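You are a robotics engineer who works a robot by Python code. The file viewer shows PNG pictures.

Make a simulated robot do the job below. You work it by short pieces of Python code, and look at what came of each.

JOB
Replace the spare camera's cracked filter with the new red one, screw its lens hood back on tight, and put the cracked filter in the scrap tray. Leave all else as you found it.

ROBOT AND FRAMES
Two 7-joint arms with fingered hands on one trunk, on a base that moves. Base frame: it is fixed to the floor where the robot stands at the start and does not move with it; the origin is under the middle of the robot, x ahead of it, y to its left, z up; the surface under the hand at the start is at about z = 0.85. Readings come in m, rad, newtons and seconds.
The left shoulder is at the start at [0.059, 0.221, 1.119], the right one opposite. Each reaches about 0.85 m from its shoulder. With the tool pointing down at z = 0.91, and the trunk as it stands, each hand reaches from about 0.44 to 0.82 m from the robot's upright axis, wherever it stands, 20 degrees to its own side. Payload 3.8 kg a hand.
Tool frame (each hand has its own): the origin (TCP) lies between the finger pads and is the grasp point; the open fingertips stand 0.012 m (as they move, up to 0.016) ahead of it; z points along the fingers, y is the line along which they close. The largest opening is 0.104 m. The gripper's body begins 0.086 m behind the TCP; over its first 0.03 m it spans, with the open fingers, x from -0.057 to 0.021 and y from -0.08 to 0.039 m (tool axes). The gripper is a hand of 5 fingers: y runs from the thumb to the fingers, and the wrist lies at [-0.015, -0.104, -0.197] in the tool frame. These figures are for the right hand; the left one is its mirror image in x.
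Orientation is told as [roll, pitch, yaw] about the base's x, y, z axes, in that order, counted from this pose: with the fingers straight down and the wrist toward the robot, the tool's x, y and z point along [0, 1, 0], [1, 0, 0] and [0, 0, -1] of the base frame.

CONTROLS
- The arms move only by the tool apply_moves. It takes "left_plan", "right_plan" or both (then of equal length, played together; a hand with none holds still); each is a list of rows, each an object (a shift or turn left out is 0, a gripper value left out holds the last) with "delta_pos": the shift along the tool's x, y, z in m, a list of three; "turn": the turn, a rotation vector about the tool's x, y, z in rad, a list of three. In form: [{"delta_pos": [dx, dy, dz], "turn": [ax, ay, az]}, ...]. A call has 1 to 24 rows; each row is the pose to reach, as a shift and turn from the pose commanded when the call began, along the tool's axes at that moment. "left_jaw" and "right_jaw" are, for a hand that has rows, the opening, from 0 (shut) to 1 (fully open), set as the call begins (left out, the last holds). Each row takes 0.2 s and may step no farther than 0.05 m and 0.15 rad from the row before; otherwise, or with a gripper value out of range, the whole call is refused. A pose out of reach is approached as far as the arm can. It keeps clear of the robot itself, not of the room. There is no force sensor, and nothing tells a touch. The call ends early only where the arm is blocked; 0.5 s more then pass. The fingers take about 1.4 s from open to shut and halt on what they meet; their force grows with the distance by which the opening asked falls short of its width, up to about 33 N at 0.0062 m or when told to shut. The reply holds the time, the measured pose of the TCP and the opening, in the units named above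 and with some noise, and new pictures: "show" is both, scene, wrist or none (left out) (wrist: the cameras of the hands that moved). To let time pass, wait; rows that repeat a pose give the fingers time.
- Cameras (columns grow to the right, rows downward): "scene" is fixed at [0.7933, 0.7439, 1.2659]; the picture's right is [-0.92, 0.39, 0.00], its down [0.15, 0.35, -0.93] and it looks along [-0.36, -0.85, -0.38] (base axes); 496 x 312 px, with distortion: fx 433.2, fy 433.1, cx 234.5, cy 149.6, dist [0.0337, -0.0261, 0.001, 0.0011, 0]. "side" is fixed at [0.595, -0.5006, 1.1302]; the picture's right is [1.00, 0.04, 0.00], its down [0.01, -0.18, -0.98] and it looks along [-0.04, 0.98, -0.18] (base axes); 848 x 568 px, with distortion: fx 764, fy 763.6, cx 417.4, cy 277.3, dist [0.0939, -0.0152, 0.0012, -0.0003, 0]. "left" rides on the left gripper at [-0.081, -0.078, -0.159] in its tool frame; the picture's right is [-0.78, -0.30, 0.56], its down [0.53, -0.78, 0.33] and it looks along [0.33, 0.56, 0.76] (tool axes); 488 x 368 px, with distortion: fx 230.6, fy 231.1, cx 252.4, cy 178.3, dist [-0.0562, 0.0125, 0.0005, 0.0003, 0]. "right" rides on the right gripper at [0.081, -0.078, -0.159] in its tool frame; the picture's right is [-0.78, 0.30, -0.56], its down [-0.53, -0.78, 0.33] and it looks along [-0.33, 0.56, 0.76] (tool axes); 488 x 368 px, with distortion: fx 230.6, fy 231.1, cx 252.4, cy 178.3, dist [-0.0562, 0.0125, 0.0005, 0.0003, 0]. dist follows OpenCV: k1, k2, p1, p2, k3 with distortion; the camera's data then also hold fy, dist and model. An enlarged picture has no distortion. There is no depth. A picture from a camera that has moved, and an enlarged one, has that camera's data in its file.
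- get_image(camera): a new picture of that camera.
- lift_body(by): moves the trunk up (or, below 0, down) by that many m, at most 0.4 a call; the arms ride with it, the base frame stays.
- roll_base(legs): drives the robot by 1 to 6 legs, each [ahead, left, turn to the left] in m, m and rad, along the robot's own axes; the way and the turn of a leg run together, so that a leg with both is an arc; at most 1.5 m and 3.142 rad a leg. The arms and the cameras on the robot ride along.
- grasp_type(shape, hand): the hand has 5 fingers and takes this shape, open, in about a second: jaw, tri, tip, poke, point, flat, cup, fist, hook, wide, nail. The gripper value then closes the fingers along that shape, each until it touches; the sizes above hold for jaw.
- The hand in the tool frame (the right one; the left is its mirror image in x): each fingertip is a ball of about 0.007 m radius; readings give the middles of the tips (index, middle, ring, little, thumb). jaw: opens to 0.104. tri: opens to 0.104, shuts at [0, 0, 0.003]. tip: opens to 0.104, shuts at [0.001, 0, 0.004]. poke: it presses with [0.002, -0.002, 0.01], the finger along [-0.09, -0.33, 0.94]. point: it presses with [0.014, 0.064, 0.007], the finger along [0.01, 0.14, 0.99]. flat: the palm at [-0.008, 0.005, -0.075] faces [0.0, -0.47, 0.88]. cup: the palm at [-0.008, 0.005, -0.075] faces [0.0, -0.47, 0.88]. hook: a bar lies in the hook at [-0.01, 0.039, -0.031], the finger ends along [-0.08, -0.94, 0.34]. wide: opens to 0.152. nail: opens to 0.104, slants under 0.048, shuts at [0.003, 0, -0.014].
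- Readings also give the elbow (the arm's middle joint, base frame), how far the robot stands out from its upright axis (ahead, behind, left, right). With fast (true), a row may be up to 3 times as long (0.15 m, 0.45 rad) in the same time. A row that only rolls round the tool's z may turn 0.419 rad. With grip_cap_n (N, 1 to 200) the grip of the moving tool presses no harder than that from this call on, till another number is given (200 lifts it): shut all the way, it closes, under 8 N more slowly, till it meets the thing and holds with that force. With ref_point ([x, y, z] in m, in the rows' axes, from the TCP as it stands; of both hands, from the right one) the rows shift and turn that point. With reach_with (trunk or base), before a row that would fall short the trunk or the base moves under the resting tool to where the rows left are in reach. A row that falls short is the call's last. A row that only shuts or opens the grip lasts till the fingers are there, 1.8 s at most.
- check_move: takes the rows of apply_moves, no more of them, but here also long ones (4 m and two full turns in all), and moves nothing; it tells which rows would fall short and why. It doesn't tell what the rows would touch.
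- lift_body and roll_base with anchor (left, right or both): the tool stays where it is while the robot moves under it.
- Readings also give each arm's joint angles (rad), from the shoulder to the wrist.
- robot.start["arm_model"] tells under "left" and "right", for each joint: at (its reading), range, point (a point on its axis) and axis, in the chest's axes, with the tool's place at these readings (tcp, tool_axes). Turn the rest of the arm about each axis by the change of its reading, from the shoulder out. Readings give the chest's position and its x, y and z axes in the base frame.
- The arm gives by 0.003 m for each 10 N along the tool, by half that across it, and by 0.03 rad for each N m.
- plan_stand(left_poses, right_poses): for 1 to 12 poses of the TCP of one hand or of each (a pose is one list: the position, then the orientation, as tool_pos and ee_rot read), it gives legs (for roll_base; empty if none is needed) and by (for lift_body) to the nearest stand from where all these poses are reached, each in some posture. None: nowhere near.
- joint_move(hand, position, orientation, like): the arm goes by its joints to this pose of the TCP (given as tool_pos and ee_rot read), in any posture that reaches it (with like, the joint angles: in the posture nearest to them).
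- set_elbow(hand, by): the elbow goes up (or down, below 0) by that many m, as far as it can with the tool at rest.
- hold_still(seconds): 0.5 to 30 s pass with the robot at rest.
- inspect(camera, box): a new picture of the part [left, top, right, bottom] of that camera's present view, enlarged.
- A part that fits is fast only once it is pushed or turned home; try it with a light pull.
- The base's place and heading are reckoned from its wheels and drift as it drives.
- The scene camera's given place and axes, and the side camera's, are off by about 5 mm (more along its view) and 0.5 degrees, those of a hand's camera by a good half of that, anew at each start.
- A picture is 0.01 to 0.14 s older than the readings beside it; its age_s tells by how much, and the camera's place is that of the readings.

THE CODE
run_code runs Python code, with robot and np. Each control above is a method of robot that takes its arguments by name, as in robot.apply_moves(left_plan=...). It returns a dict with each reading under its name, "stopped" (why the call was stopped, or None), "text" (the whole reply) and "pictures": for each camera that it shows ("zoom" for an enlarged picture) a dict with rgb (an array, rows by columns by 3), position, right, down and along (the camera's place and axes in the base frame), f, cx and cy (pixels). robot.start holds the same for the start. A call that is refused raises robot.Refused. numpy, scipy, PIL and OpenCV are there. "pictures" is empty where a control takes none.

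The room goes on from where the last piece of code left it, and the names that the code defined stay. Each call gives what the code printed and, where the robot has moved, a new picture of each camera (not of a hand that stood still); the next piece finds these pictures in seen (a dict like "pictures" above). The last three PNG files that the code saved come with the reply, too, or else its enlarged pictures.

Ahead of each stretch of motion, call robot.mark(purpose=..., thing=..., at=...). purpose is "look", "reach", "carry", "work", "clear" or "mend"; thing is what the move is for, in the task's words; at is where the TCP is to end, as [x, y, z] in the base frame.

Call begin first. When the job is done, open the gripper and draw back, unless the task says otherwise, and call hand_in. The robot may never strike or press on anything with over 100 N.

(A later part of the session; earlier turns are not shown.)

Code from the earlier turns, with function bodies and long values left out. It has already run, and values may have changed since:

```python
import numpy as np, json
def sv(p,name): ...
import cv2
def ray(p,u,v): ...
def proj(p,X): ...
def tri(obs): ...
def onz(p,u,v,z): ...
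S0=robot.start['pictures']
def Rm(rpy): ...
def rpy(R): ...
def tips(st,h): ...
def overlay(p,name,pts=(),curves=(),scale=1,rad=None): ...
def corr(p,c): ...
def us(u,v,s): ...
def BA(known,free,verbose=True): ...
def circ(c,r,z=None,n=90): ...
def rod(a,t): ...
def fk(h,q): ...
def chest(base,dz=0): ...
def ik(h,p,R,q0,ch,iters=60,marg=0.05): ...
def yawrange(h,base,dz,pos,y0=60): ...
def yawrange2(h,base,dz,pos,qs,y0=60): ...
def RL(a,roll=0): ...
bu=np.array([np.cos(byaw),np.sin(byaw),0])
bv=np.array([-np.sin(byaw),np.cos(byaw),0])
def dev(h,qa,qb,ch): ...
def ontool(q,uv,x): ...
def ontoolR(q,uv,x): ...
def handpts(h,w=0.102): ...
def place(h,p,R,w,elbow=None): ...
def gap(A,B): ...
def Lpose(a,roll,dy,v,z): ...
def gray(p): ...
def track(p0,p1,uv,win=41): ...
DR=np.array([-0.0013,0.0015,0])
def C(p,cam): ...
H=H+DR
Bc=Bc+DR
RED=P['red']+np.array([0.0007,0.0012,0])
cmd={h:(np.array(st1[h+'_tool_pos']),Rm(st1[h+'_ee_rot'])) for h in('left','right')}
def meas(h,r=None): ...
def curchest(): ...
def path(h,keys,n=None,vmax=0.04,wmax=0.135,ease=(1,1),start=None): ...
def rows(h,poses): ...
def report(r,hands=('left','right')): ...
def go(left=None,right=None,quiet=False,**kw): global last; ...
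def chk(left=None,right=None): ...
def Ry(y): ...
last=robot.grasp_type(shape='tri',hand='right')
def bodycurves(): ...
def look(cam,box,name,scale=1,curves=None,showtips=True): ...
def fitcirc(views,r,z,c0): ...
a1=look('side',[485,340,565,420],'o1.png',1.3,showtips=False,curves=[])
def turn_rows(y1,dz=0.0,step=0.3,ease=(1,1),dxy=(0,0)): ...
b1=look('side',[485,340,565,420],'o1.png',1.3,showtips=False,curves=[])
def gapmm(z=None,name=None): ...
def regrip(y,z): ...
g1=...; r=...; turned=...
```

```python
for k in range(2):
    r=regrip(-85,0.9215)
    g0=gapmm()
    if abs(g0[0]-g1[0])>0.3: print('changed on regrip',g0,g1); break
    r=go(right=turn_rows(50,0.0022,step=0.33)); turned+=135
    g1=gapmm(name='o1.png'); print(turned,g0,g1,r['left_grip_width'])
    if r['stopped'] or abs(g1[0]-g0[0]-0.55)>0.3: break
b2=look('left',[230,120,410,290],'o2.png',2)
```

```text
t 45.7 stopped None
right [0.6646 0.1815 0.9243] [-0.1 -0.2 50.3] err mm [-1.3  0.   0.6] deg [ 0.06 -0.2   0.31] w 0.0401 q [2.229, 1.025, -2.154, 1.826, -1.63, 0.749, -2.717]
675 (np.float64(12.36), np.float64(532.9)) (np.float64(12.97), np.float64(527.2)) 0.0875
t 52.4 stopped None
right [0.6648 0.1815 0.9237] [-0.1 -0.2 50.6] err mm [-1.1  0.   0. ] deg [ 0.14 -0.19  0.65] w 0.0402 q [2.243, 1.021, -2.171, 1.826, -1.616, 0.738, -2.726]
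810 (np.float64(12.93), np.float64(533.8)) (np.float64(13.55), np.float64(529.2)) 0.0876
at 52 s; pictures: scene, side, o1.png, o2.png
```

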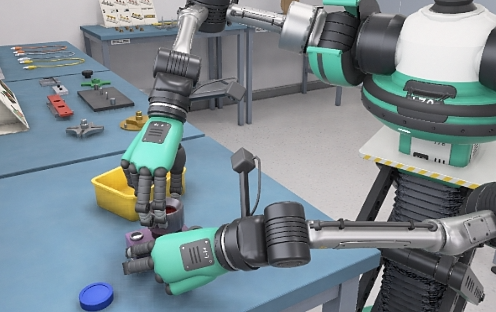

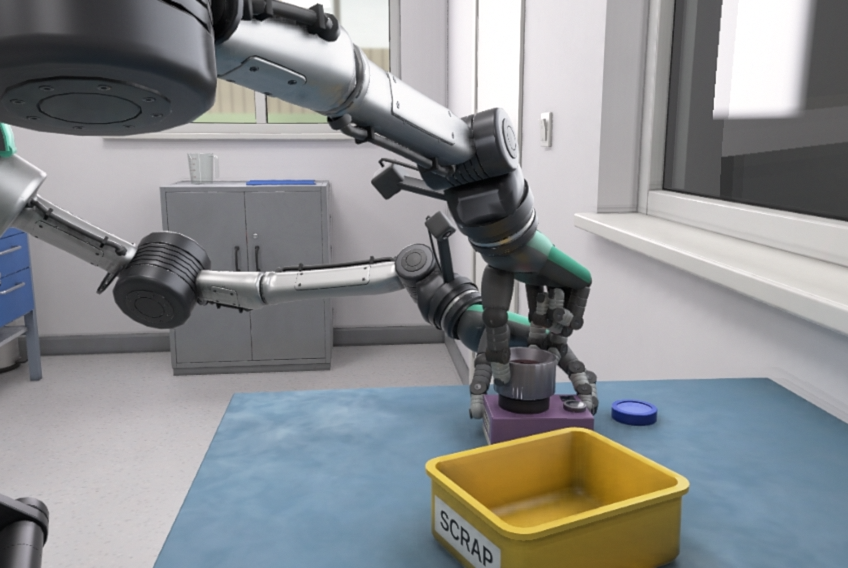

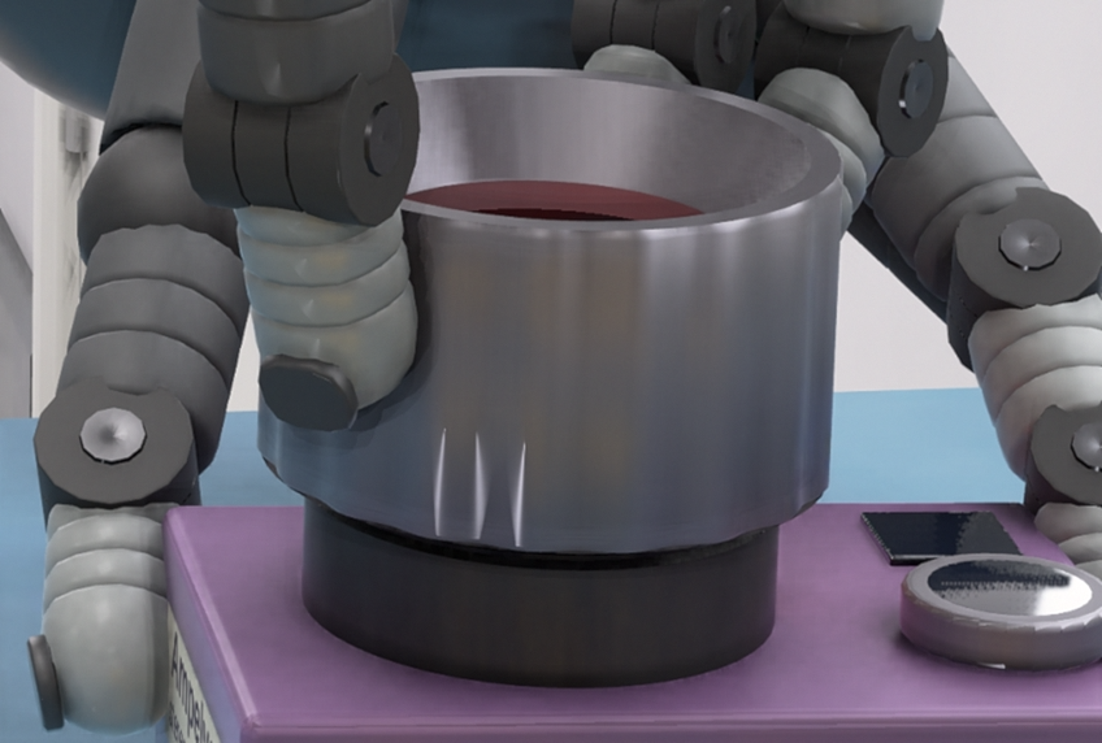

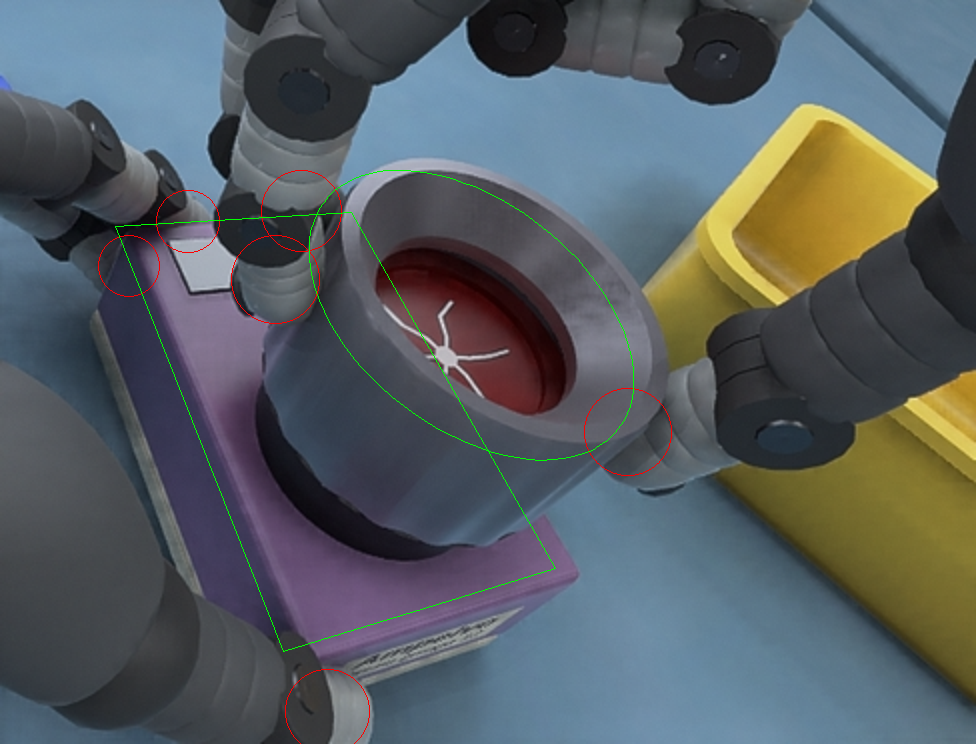

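```python
c1=look('right',[150,170,260,290],'o1.png',2.4,showtips=True)
c2=look('left',[235,240,345,330],'o2.png',2,showtips=True)
c3=look('side',[455,380,615,440],'o3.png',1.5,showtips=True)
tp=tips(last,'left'); print(np.c_[(tp-Bc)@bu,(tp-Bc)@bv,tp[:,2]]); report(last)
```

```text
[[ 0.0487  0.0105  0.8781]
 [ 0.0489  0.0205  0.8631]
 [ 0.0008  0.0915  0.8899]
 [-0.0012  0.1023  0.8834]
 [-0.0539  0.0214  0.8723]]
t 52.4 stopped None
left [0.6772 0.2052 0.873 ] [-54.9  -0.4   2.5] err mm [ 0.8  0.5 -0.5] deg [ 0.07 -0.4   0.22] w 0.0876 q [1.08, -0.023, -0.819, 0.995, 1.321, -0.805, 0.349]
right [0.6648 0.1815 0.9237] [-0.1 -0.2 50.6] err mm [-1.1  0.   0. ] deg [ 0.14 -0.19  0.65] w 0.0402 q [2.243, 1.021, -2.171, 1.826, -1.616, 0.738, -2.726]
at 52 s; pictures: o1.png, o2.png, o3.png
```

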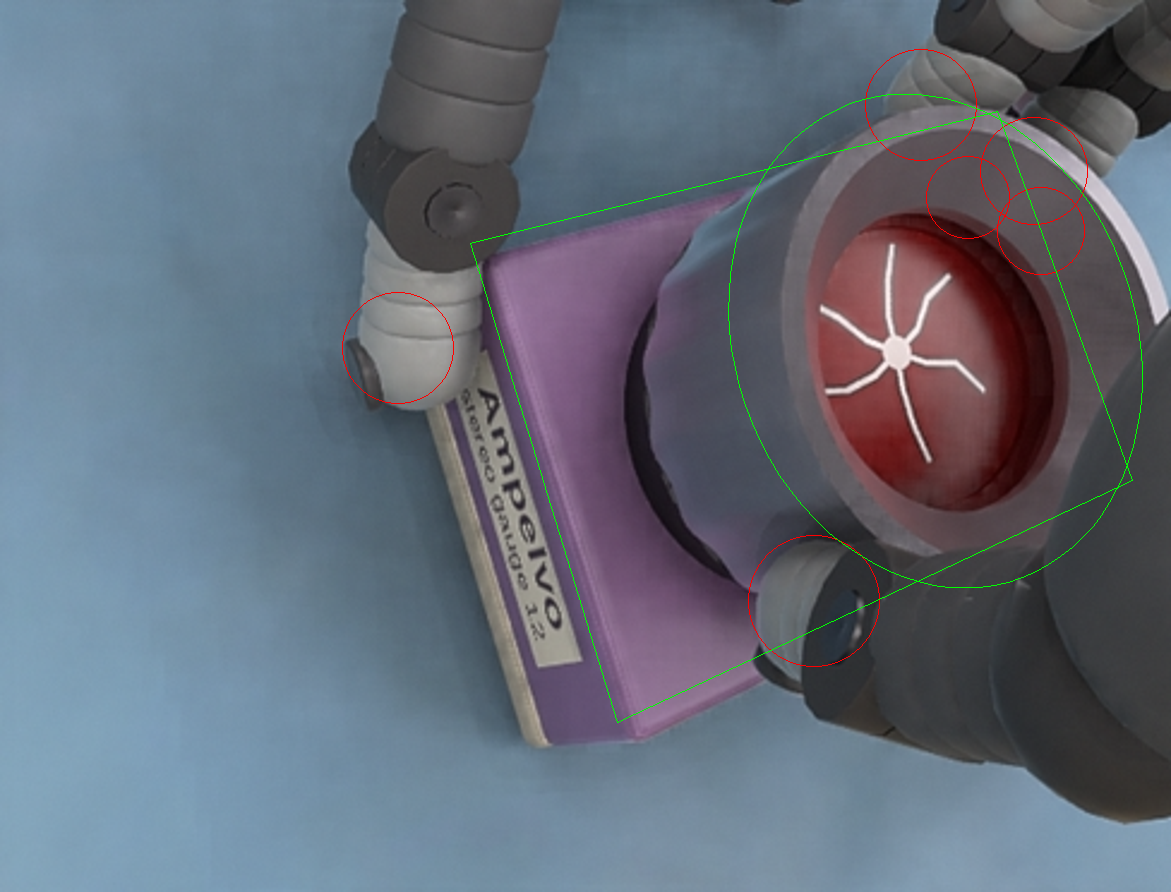

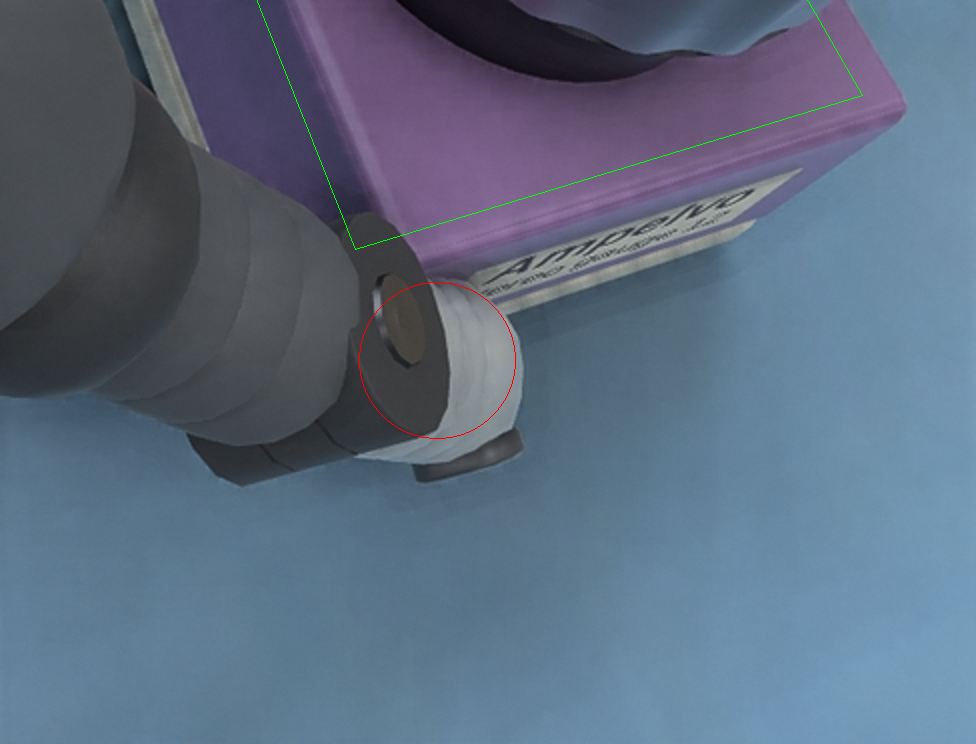

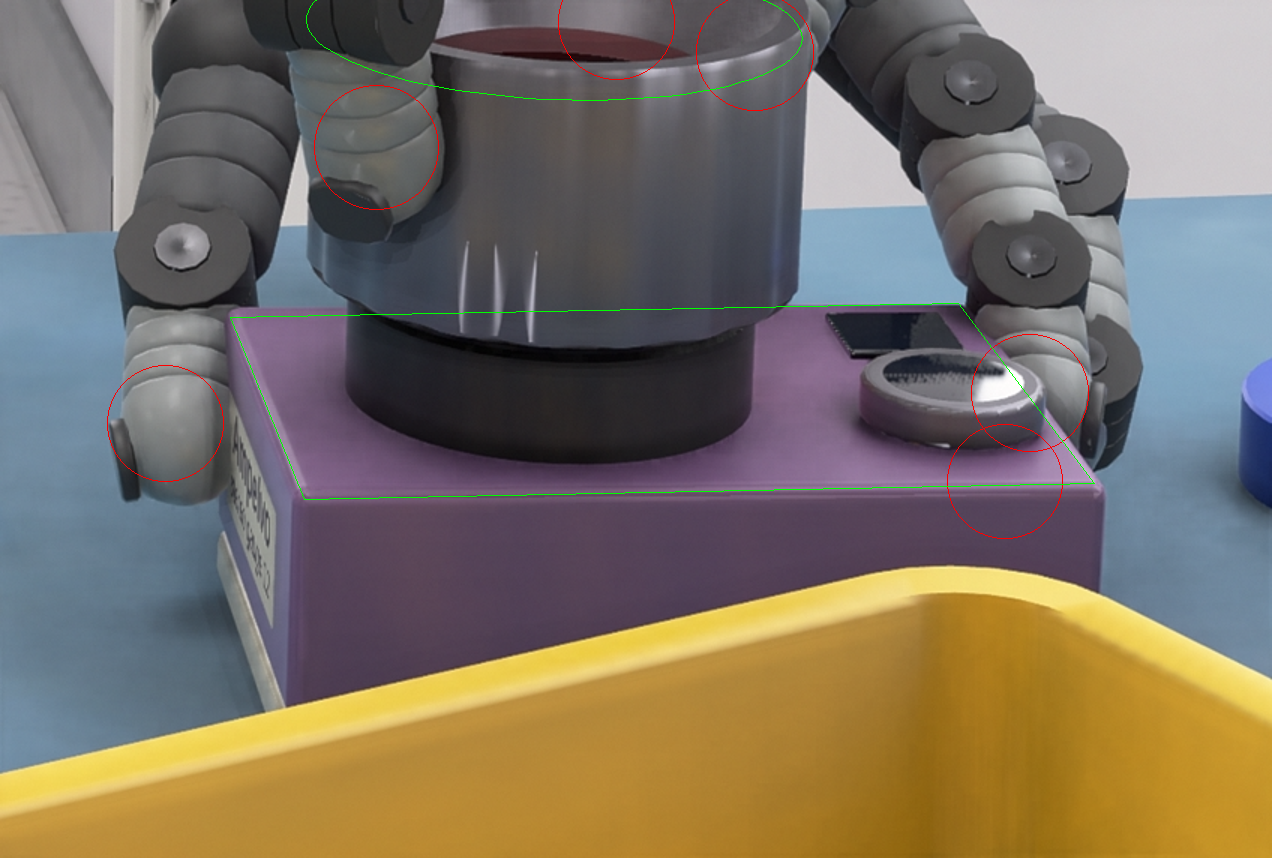

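```python
def gapmm(z=None,name=None):
    z=z or robot.inspect(camera='side',box=[485,340,565,420])['pictures']['zoom']
    g=np.asarray(z['rgb']).astype(float)[:,405:455].mean(1); L=cv2.GaussianBlur(g.sum(1)[:,None],(1,5),1).ravel()
    d=np.gradient(L); b=510+d[510:560].argmax(); t=360+d[360:b-40].argmin()
    def sub(i,s): w=np.clip(s*d[i-3:i+4],0,None); return (w*np.arange(i-3,i+4)).sum()/w.sum()
    if name: overlay(z,name,scale=1.3)
    return float(round((sub(b,1)-sub(t,-1))/7.73,2)),float(round(sub(b,1),1))
for k in range(2):
    r=regrip(-85,0.9225)
    g0=gapmm()
    if abs(g0[0]-g1[0])>0.3: print('changed on regrip',g0,g1); gapmm(name='o1.png'); break
    r=go(right=turn_rows(50,0.0024,step=0.33)); turned+=135
    g1=gapmm(name='o1.png'); print(turned,g0,g1,r['left_grip_width'])
    if r['stopped'] or abs(g1[0]-g0[0]-0.55)>0.3: break
b2=look('left',[230,120,410,290],'o2.png',2)
```

```text
t 59.4 stopped None
right [0.6653 0.1796 0.9261] [ 0.1 -0.2 50.4] err mm [-0.6 -1.9  1.2] deg [ 0.21 -0.1   0.36] w 0.0408 q [2.234, 1.031, -2.143, 1.827, -1.618, 0.757, -2.726]
945 (13.55, 534.2) (14.04, 531.9) 0.0878
t 66.1 stopped None
right [0.6654 0.181  0.9247] [ 0.1 -0.1 50.2] err mm [-0.5 -0.5 -0.2] deg [0.08 0.01 0.19] w 0.0403 q [2.201, 1.035, -2.117, 1.826, -1.637, 0.766, -2.721]
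1080 (14.04, 532.4) (14.59, 528.5) 0.0878
at 66 s; pictures: scene, side, o1.png, o2.png
```

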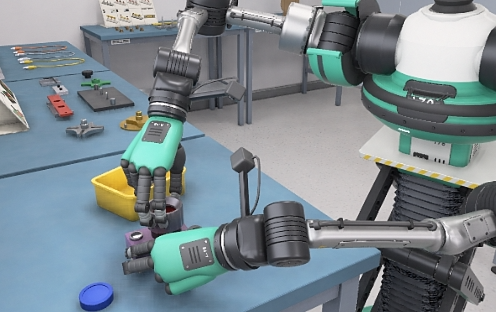

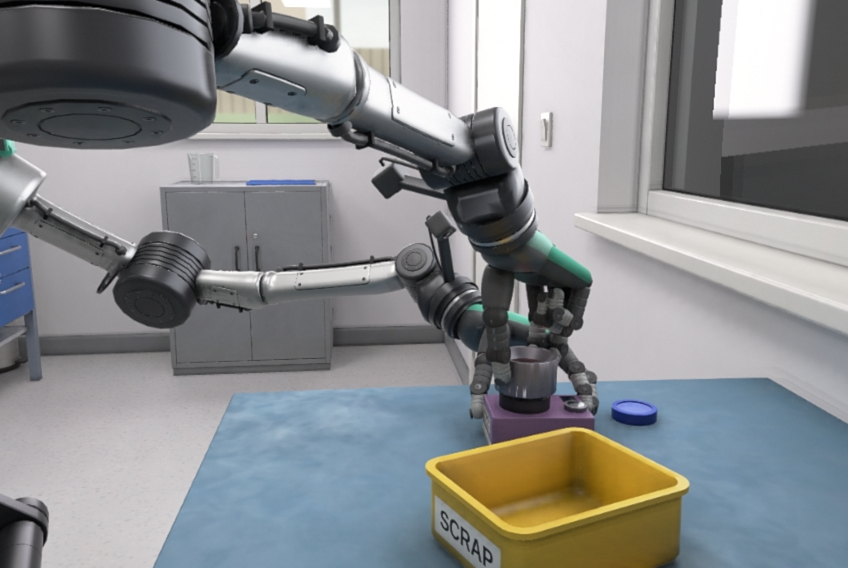

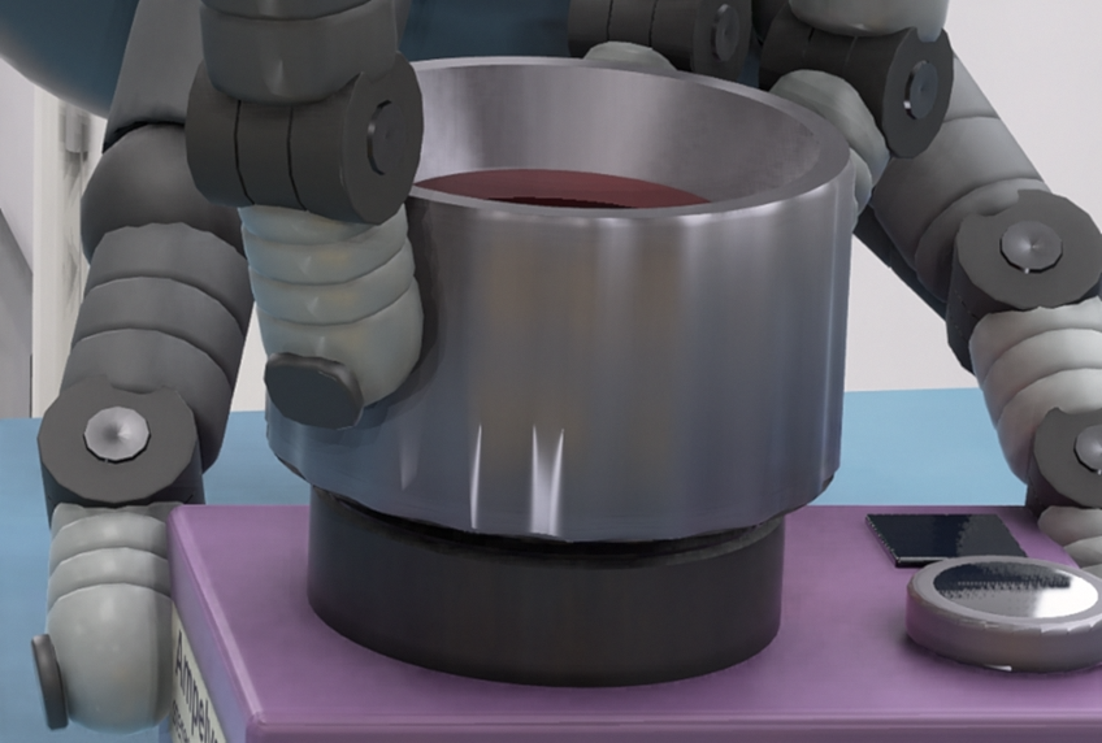

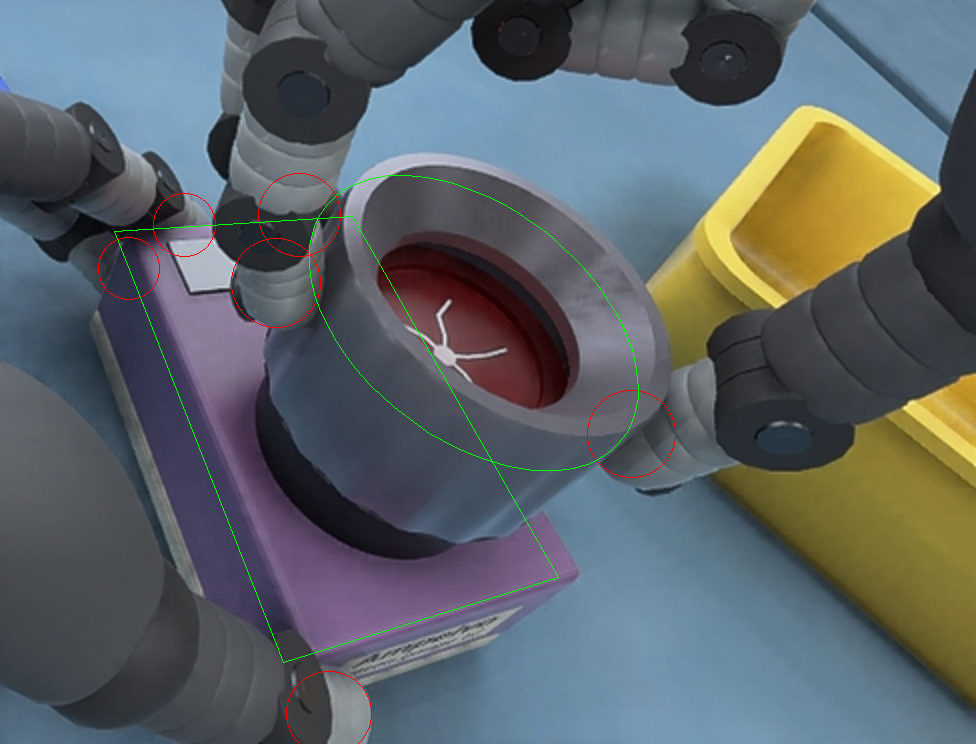

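```python
A=place('left',*meas('left'),0.09,np.array(last['left_elbow']))
ch=curchest(); qr=last['right_joint angles']
g=np.array([cmd['right'][0][0],cmd['right'][0][1],0.9235])
for y in range(40,-141,-10):
    qr,e,el=ik('right',g,Ry(y),qr,ch,marg=0.01)
    if y<=-80: print(y,round(e,4),gap(A,place('right',g,Ry(y),0.068,el)),qr,el)
chk(right=[(g,Ry(y)) for y in range(40,-141,-10)][:17])
print([l for l in last['text'].split('\n') if 'allow' in l])
```

```text
-80 0.0 (np.float64(0.0177), 'cam', 'flange') [ 2.0488  0.3712 -2.0708  1.2177 -1.5019  1.8766 -0.5724] [ 0.4867 -0.0053  1.1886]
-90 0.0 (np.float64(0.0228), 'thumb', 'thumb') [ 2.0303  0.3236 -2.0874  1.1018 -1.4122  1.9188 -0.4733] [0.485  0.0086 1.1842]
-100 0.0 (np.float64(0.0287), 'thumb', 'thumb') [ 2.0039  0.2824 -2.0941  0.9823 -1.3316  1.9631 -0.3745] [0.4836 0.021  1.1773]
-110 0.0024 (np.float64(0.0254), 'index', 'thumb') [ 1.9761  0.244  -2.1022  0.8598 -1.2504  1.9971 -0.2753] [0.4818 0.0324 1.1697]
-120 0.0159 (np.float64(0.0219), 'index', 'thumb') [ 1.9478  0.2073 -2.1142  0.7348 -1.1662  1.9971 -0.1754] [0.4797 0.043  1.1616]
-130 0.0307 (np.float64(0.0202), 'index', 'thumb') [ 1.9113  0.1762 -2.1036  0.6065 -1.1025  1.9971 -0.0704] [0.4777 0.0523 1.1515]
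-140 0.0457 (np.float64(0.0205), 'index', 'thumb') [ 1.869   0.148  -2.0642  0.4741 -1.0663  1.9971  0.0396] [0.4753 0.061  1.1403]
every row is in reach
right fingertips at the last pose, as now bent (base frame): [[0.66, 0.15, 0.921], [0.643, 0.157, 0.921], [0.647, 0.197, 0.99], [0.636, 0.203, 0.996], [0.682, 0.209, 0.922]]
["right joints allow a turn about the tool's z of: [3.316, 0.0]"]
at 66 s; pictures: scene, side
```

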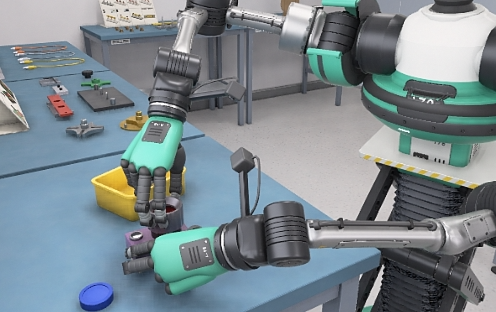

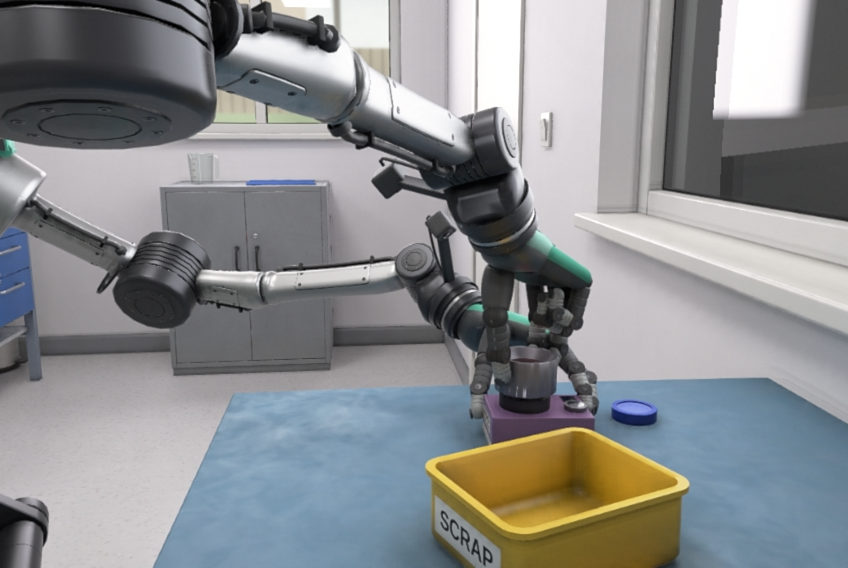

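```python
for k in range(2):
    r=regrip(-100,0.9235); report(r,['right'])
    g0=gapmm()
    if abs(g0[0]-g1[0])>0.3: print('changed on regrip',g0,g1); gapmm(name='o1.png'); break
    r=go(right=turn_rows(50,0.0026,step=0.33)); turned+=150
    g1=gapmm(name='o1.png'); print(turned,g0,g1,r['left_grip_width'])
    if r['stopped'] or abs(g1[0]-g0[0]-0.6)>0.25: break
b2=look('left',[230,120,410,290],'o2.png',2)
```

```text
t 71.9 stopped None
right [0.6653 0.1806 0.9259] [  0.1   0.3 -99.8] err mm [-0.6 -0.9  2.4] deg [ 0.27 -0.11  0.19] w 0.0416 q [2.007, 0.298, -2.082, 1.007, -1.34, 1.962, -0.365]
t 74.3 stopped None
right [0.6637 0.1814 0.9268] [-0.4 -0.1 50.5] err mm [-2.2 -0.1  0.7] deg [-0.21 -0.34  0.48] w 0.0408 q [2.236, 1.031, -2.14, 1.834, -1.632, 0.766, -2.719]
1230 (14.54, 533.2) (14.56, 530.2) 0.0881
at 74 s; pictures: scene, side, o1.png, o2.png
```

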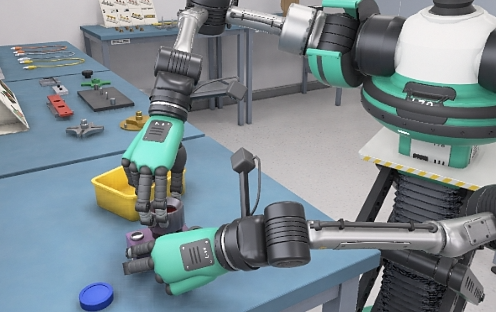

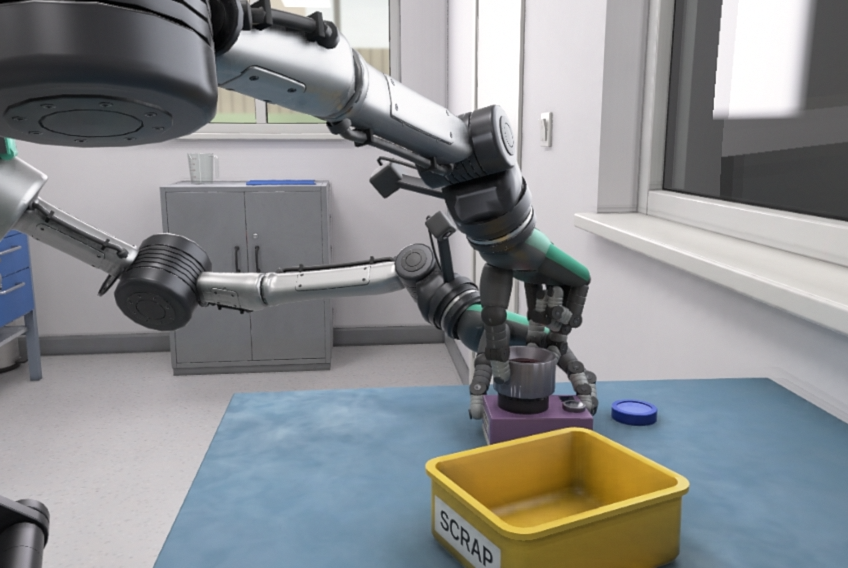

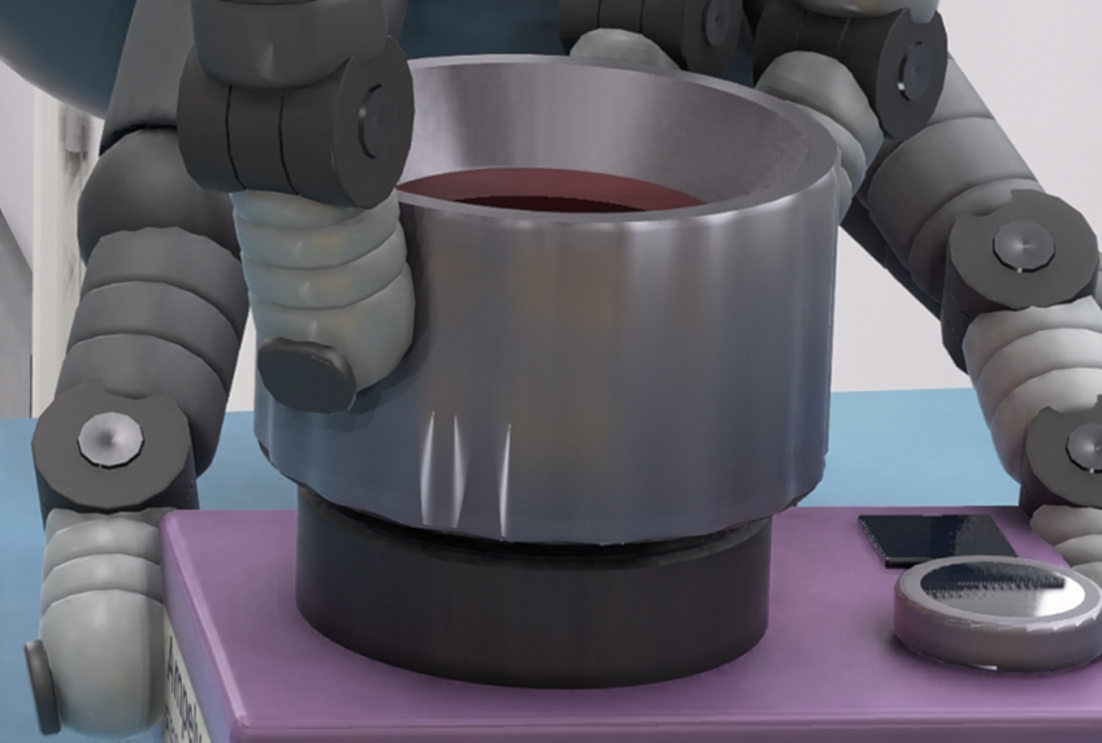

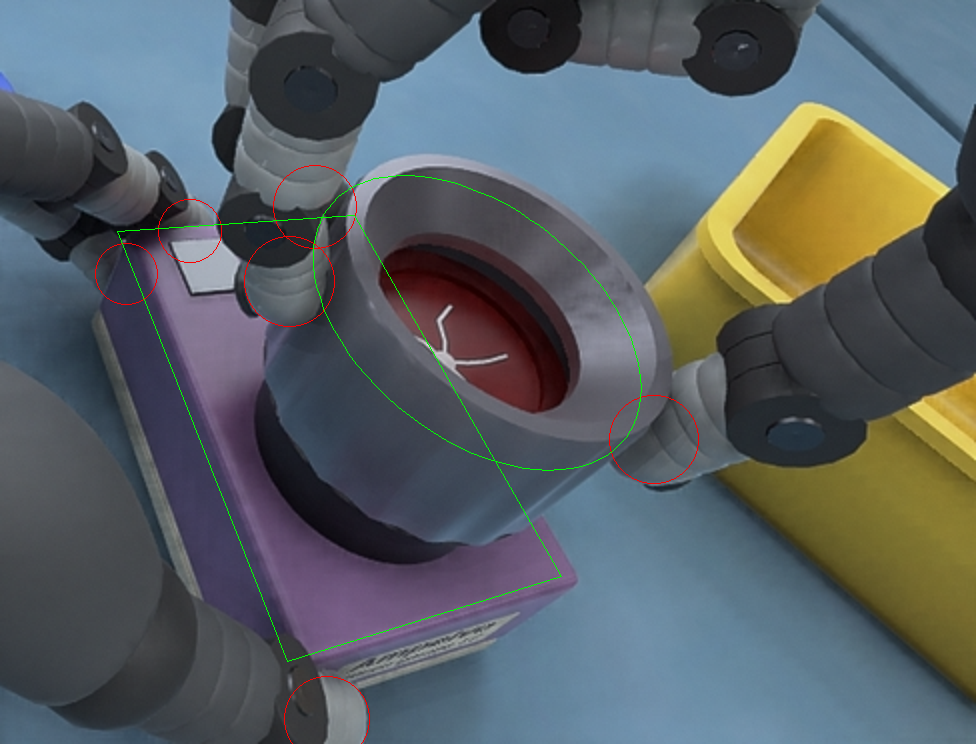

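```python
p0,Rc=cmd['right']
robot.mark(purpose='carry',thing='lens hood (lift it off)',at=[float(p0[0]),float(p0[1]),0.975])
r=go(right=[(p0+[0,0,dz],Rc) for dz in (0.0015,0.0035,0.005)])
print(gapmm(name='o1.png')); report(r,['left'])
b2=look('left',[230,120,410,290],'o2.png',2)
```

```text
t 75.1 stopped None
right [0.6653 0.1803 0.9316] [ 0.   0.  50.3] err mm [-0.6 -1.2  0.5] deg [ 0.   -0.    0.31] w 0.0411 q [2.238, 1.035, -2.131, 1.826, -1.609, 0.777, -2.735]
(19.11, 531.5)
t 75.1 stopped None
left [0.6763 0.2055 0.8729] [-55.   -0.2   2.5] err mm [-0.1  0.8 -0.6] deg [ 0.01 -0.23  0.22] w 0.0881 q [1.086, -0.017, -0.82, 1.009, 1.316, -0.81, 0.363]
at 75 s; pictures: scene, right, side, o1.png, o2.png
```

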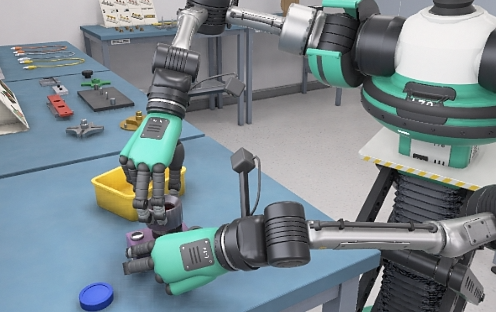

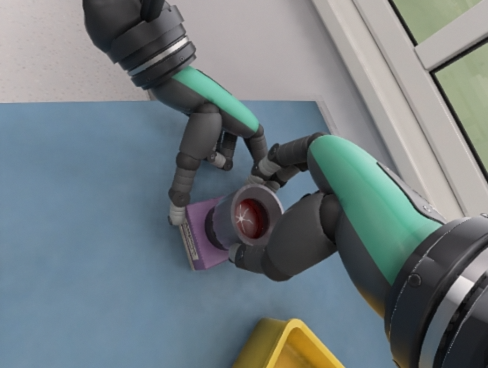

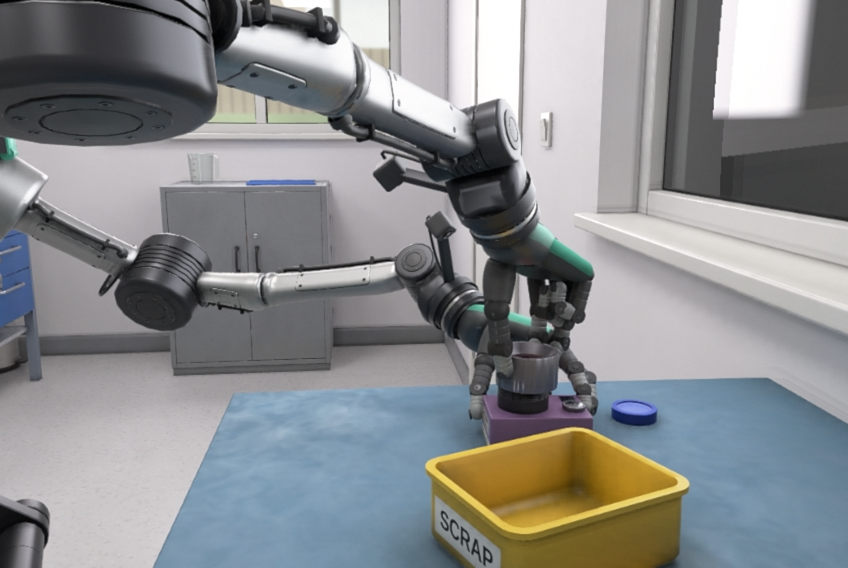

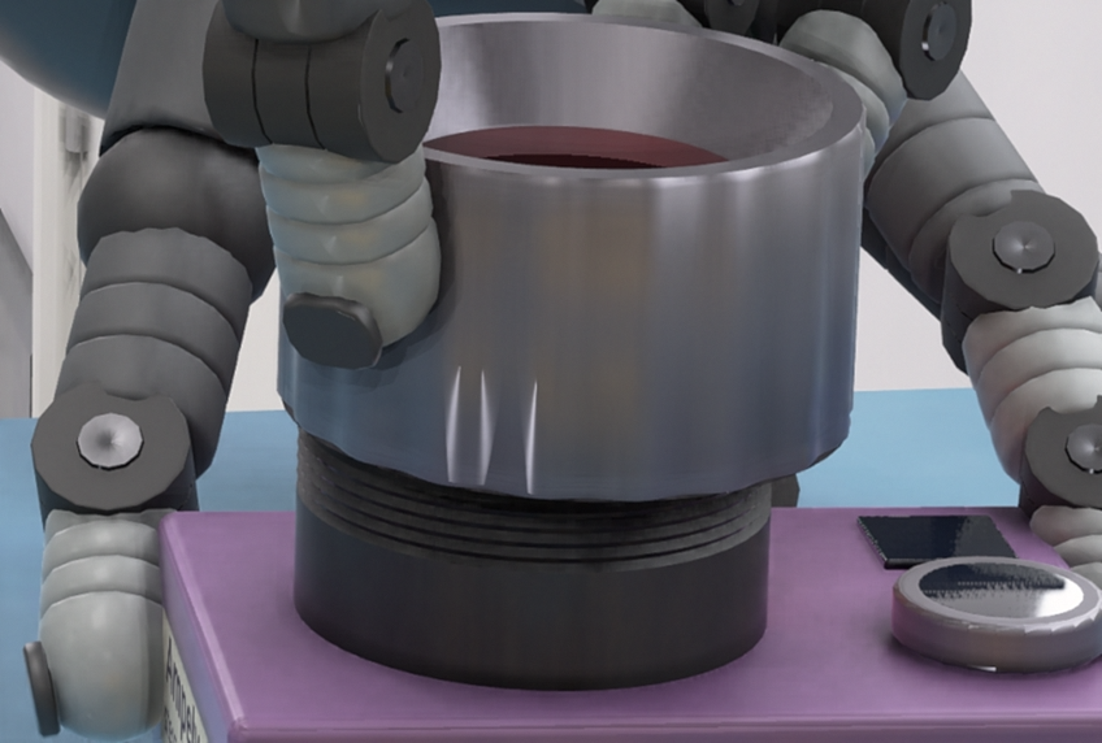

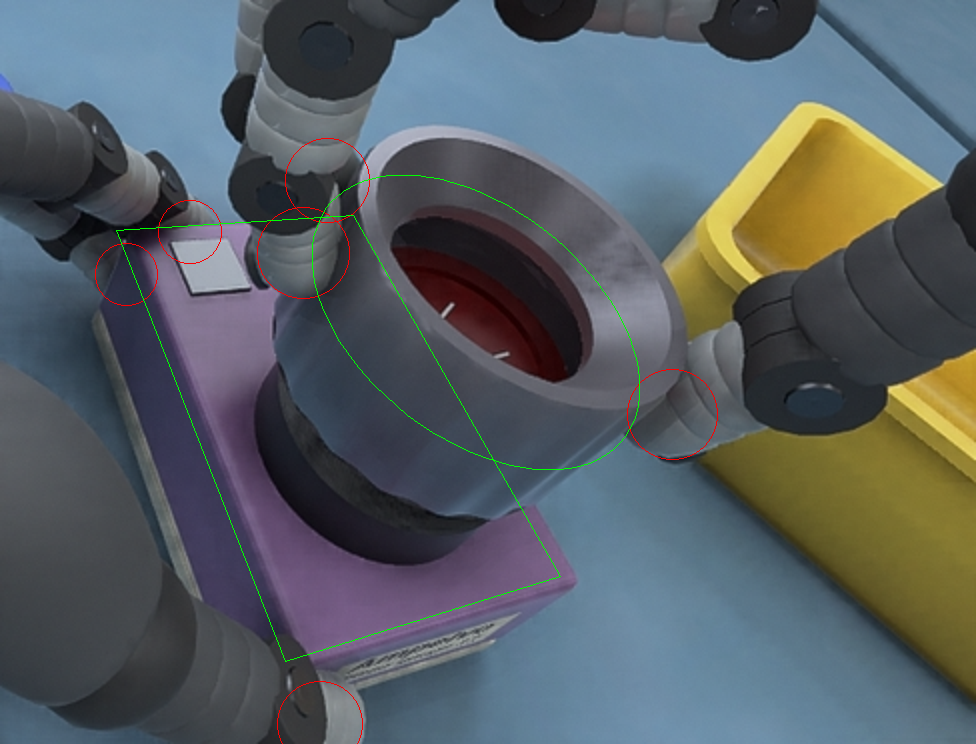

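```python
qs=C(b1,'side'); ql=C(b2,'left')
X0=tri([(qs,*us(553,138,1.3)),(ql,*us(510.5,297,2))]); X1=tri([(qs,*us(579,96.5,1.3)),(ql,*us(523,266.5,2))])
print(X0,X1,X1[0]-X0[0])
c1=look('right',[195,160,295,280],'o1.png',2.4,showtips=False,curves=[])
print(last['right_tool_pos'],cmd['right'][0])
TR_=[onz(C(S0['right'],'right'),*uv,0.903)+DR for uv in [(142,158),(211,163),(217,245),(141,252)]]
print(np.array(TR_))
tray=np.mean(TR_,0); print(tray)
print(tri([(C(S0['scene'],'scene'),134,198),(C(S0['side'],'side'),580,429)]),tri([(C(S0['scene'],'scene'),91,181),(C(S0['side'],'side'),689,484)]))
ch=curchest()
for nm,pos in [('park',np.array([0.565,0.10,0.877])),('red',np.array([RED[0],RED[1],0.861])),('tray',np.array([tray[0],tray[1],0.875]))]:
    print(nm,end=': ')
    for y in range(-60,61,15):
        q,e,el=ik('right',pos,Ry(y),last['right_joint angles'],ch,200); print(y,round(e,3),q[5:].round(2),end=' | ')
    print()
```

```text
(array([0.6657, 0.1786, 0.9326]), array([0.001, 0.001])) (array([0.6682, 0.1779, 0.9371]), array([0.001, 0.001])) [ 0.0024 -0.0007  0.0045]
[0.6653, 0.1803, 0.9316] [0.6659 0.1815 0.9311]
[[ 0.7     0.0836  0.903 ]
 [ 0.7652 -0.0188  0.903 ]
 [ 0.634  -0.0926  0.903 ]
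 [ 0.5745  0.0105  0.903 ]]
[ 0.6684 -0.0043  0.903 ]
(array([0.6985, 0.0792, 0.9018]), array([0.0024, 0.0024])) (array([ 0.7566, -0.0151,  0.9025]), array([0.0001, 0.0001]))
park: -60 0.0 [ 1.82 -0.47] | -45 0.0 [ 1.76 -0.67] | -30 0.0 [ 1.67 -0.89] | -15 0.0 [ 1.55 -1.14] | 0 0.0 [ 1.41 -1.43] | 15 0.0 [ 1.23 -1.74] | 30 0.0 [ 1.05 -2.09] | 45 0.0 [ 0.9  -2.48] | 60 0.0 [ 0.81 -2.93] | 
red: -60 0.0 [ 1.67 -1.33] | -45 0.0 [ 1.5  -1.61] | -30 0.0 [ 1.32 -1.91] | -15 0.0 [ 1.13 -2.24] | 0 0.0 [ 0.98 -2.61] | 15 0.0 [ 0.62 -2.95] | 30 0.151 [ 0.87 -2.95] | 45 0.255 [ 1.17 -2.95] | 60 0.339 [ 1.39 -2.95] | 
tray: -60 0.0 [ 1.72 -0.88] | -45 0.0 [ 1.62 -1.1 ] | -30 0.0 [ 1.49 -1.34] | -15 0.0 [ 1.33 -1.6 ] | 0 0.0 [ 1.16 -1.9 ] | 15 0.0 [ 0.99 -2.25] | 30 0.0 [ 0.87 -2.65] | 45 0.047 [ 0.8  -2.95] | 60 0.185 [ 0.86 -2.95] |
at 75 s; pictures: o1.png
```

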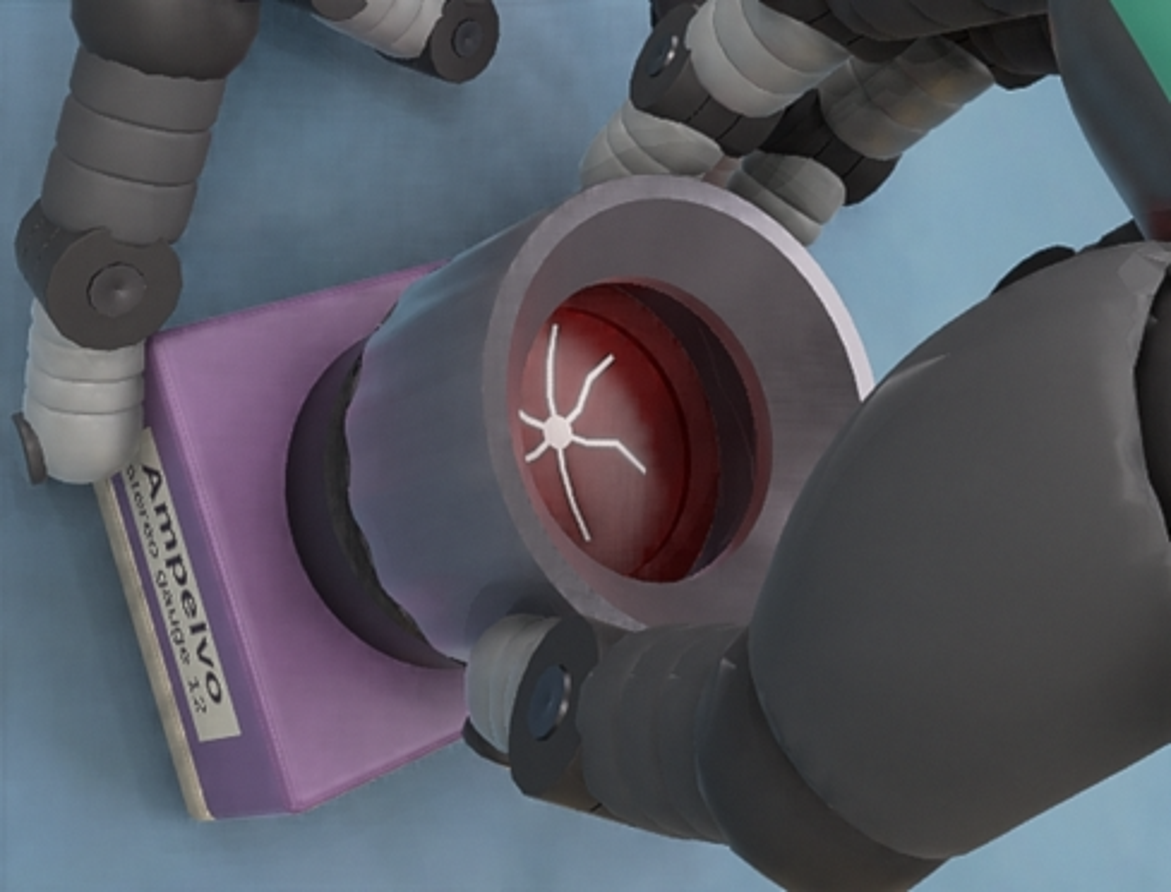

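```python
p0,Rc=cmd['right']
PK=np.array([0.555,0.11,0.8765])
robot.mark(purpose='carry',thing='lens hood (set it on the bench)',at=[float(v) for v in PK])
p1=p0+[-0.002,0.0005,0]
P1=[(p1+[0,0,0.003],Rc),(p1+[0,0,0.010],Rc),(p1+[0,0,0.021],Rc)]
P2=path('right',[(p1+[-0.012,-0.008,0.034],Ry(48)),(np.array([0.585,0.128,0.945]),Ry(38)),(PK+[0.002,0.001,0.03],Ry(35)),(PK,Ry(35))],start=P1[-1],vmax=0.028,ease=(0.6,1.4))
PP=P1+P2
A=place('left',*meas('left'),0.09,np.array(last['left_elbow']))
for p,R in PP: print(p,gap(A,place('right',p,R,0.055)))
r=go(right=PP)
d1=look('side',[330,380,480,520],'o1.png',1.2,showtips=False,curves=[circ(PK,0.0285,0.849)])
d2=look('side',[485,340,565,420],'o2.png',1.3,showtips=False,curves=[])
d3=look('left',[245,140,375,270],'o3.png',2.4,showtips=False,curves=[])
```

```text
[0.6639 0.182  0.9341] (np.float64(0.0303), 'index', 'mid')
[0.6639 0.182  0.9411] (np.float64(0.0347), 'index', 'mid')
[0.6639 0.182  0.9521] (np.float64(0.0416), 'index', 'mid')
[0.6524 0.1744 0.9651] (np.float64(0.0574), 'palm0', 'index')
[0.6311 0.1596 0.9625] (np.float64(0.0646), 'thumb', 'index')
[0.6103 0.1451 0.9565] (np.float64(0.0678), 'thumb', 'index')
[0.59   0.1312 0.9478] (np.float64(0.0712), 'thumb', 'index')
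[0.5716 0.1197 0.9336] (np.float64(0.0721), 'thumb', 'index')
[0.5585 0.1118 0.9127] (np.float64(0.071), 'thumb', 'index')
[0.5557 0.1103 0.8937] (np.float64(0.0667), 'thumb', 'mid')
[0.5551 0.11   0.8815] (np.float64(0.0629), 'thumb', 'mid')
[0.555  0.11   0.8765] (np.float64(0.0617), 'thumb', 'mid')
t 78.1 stopped None
right [0.5556 0.1088 0.8769] [ 0.2 -0.2 35. ] err mm [ 0.6 -1.2  0.4] deg [ 0.24 -0.04 -0.05] w 0.0401 q [2.22, 1.41, -2.224, 2.372, -2.196, 0.977, -2.131]
at 78 s; pictures: scene, right, side, o1.png, o2.png, o3.png
```

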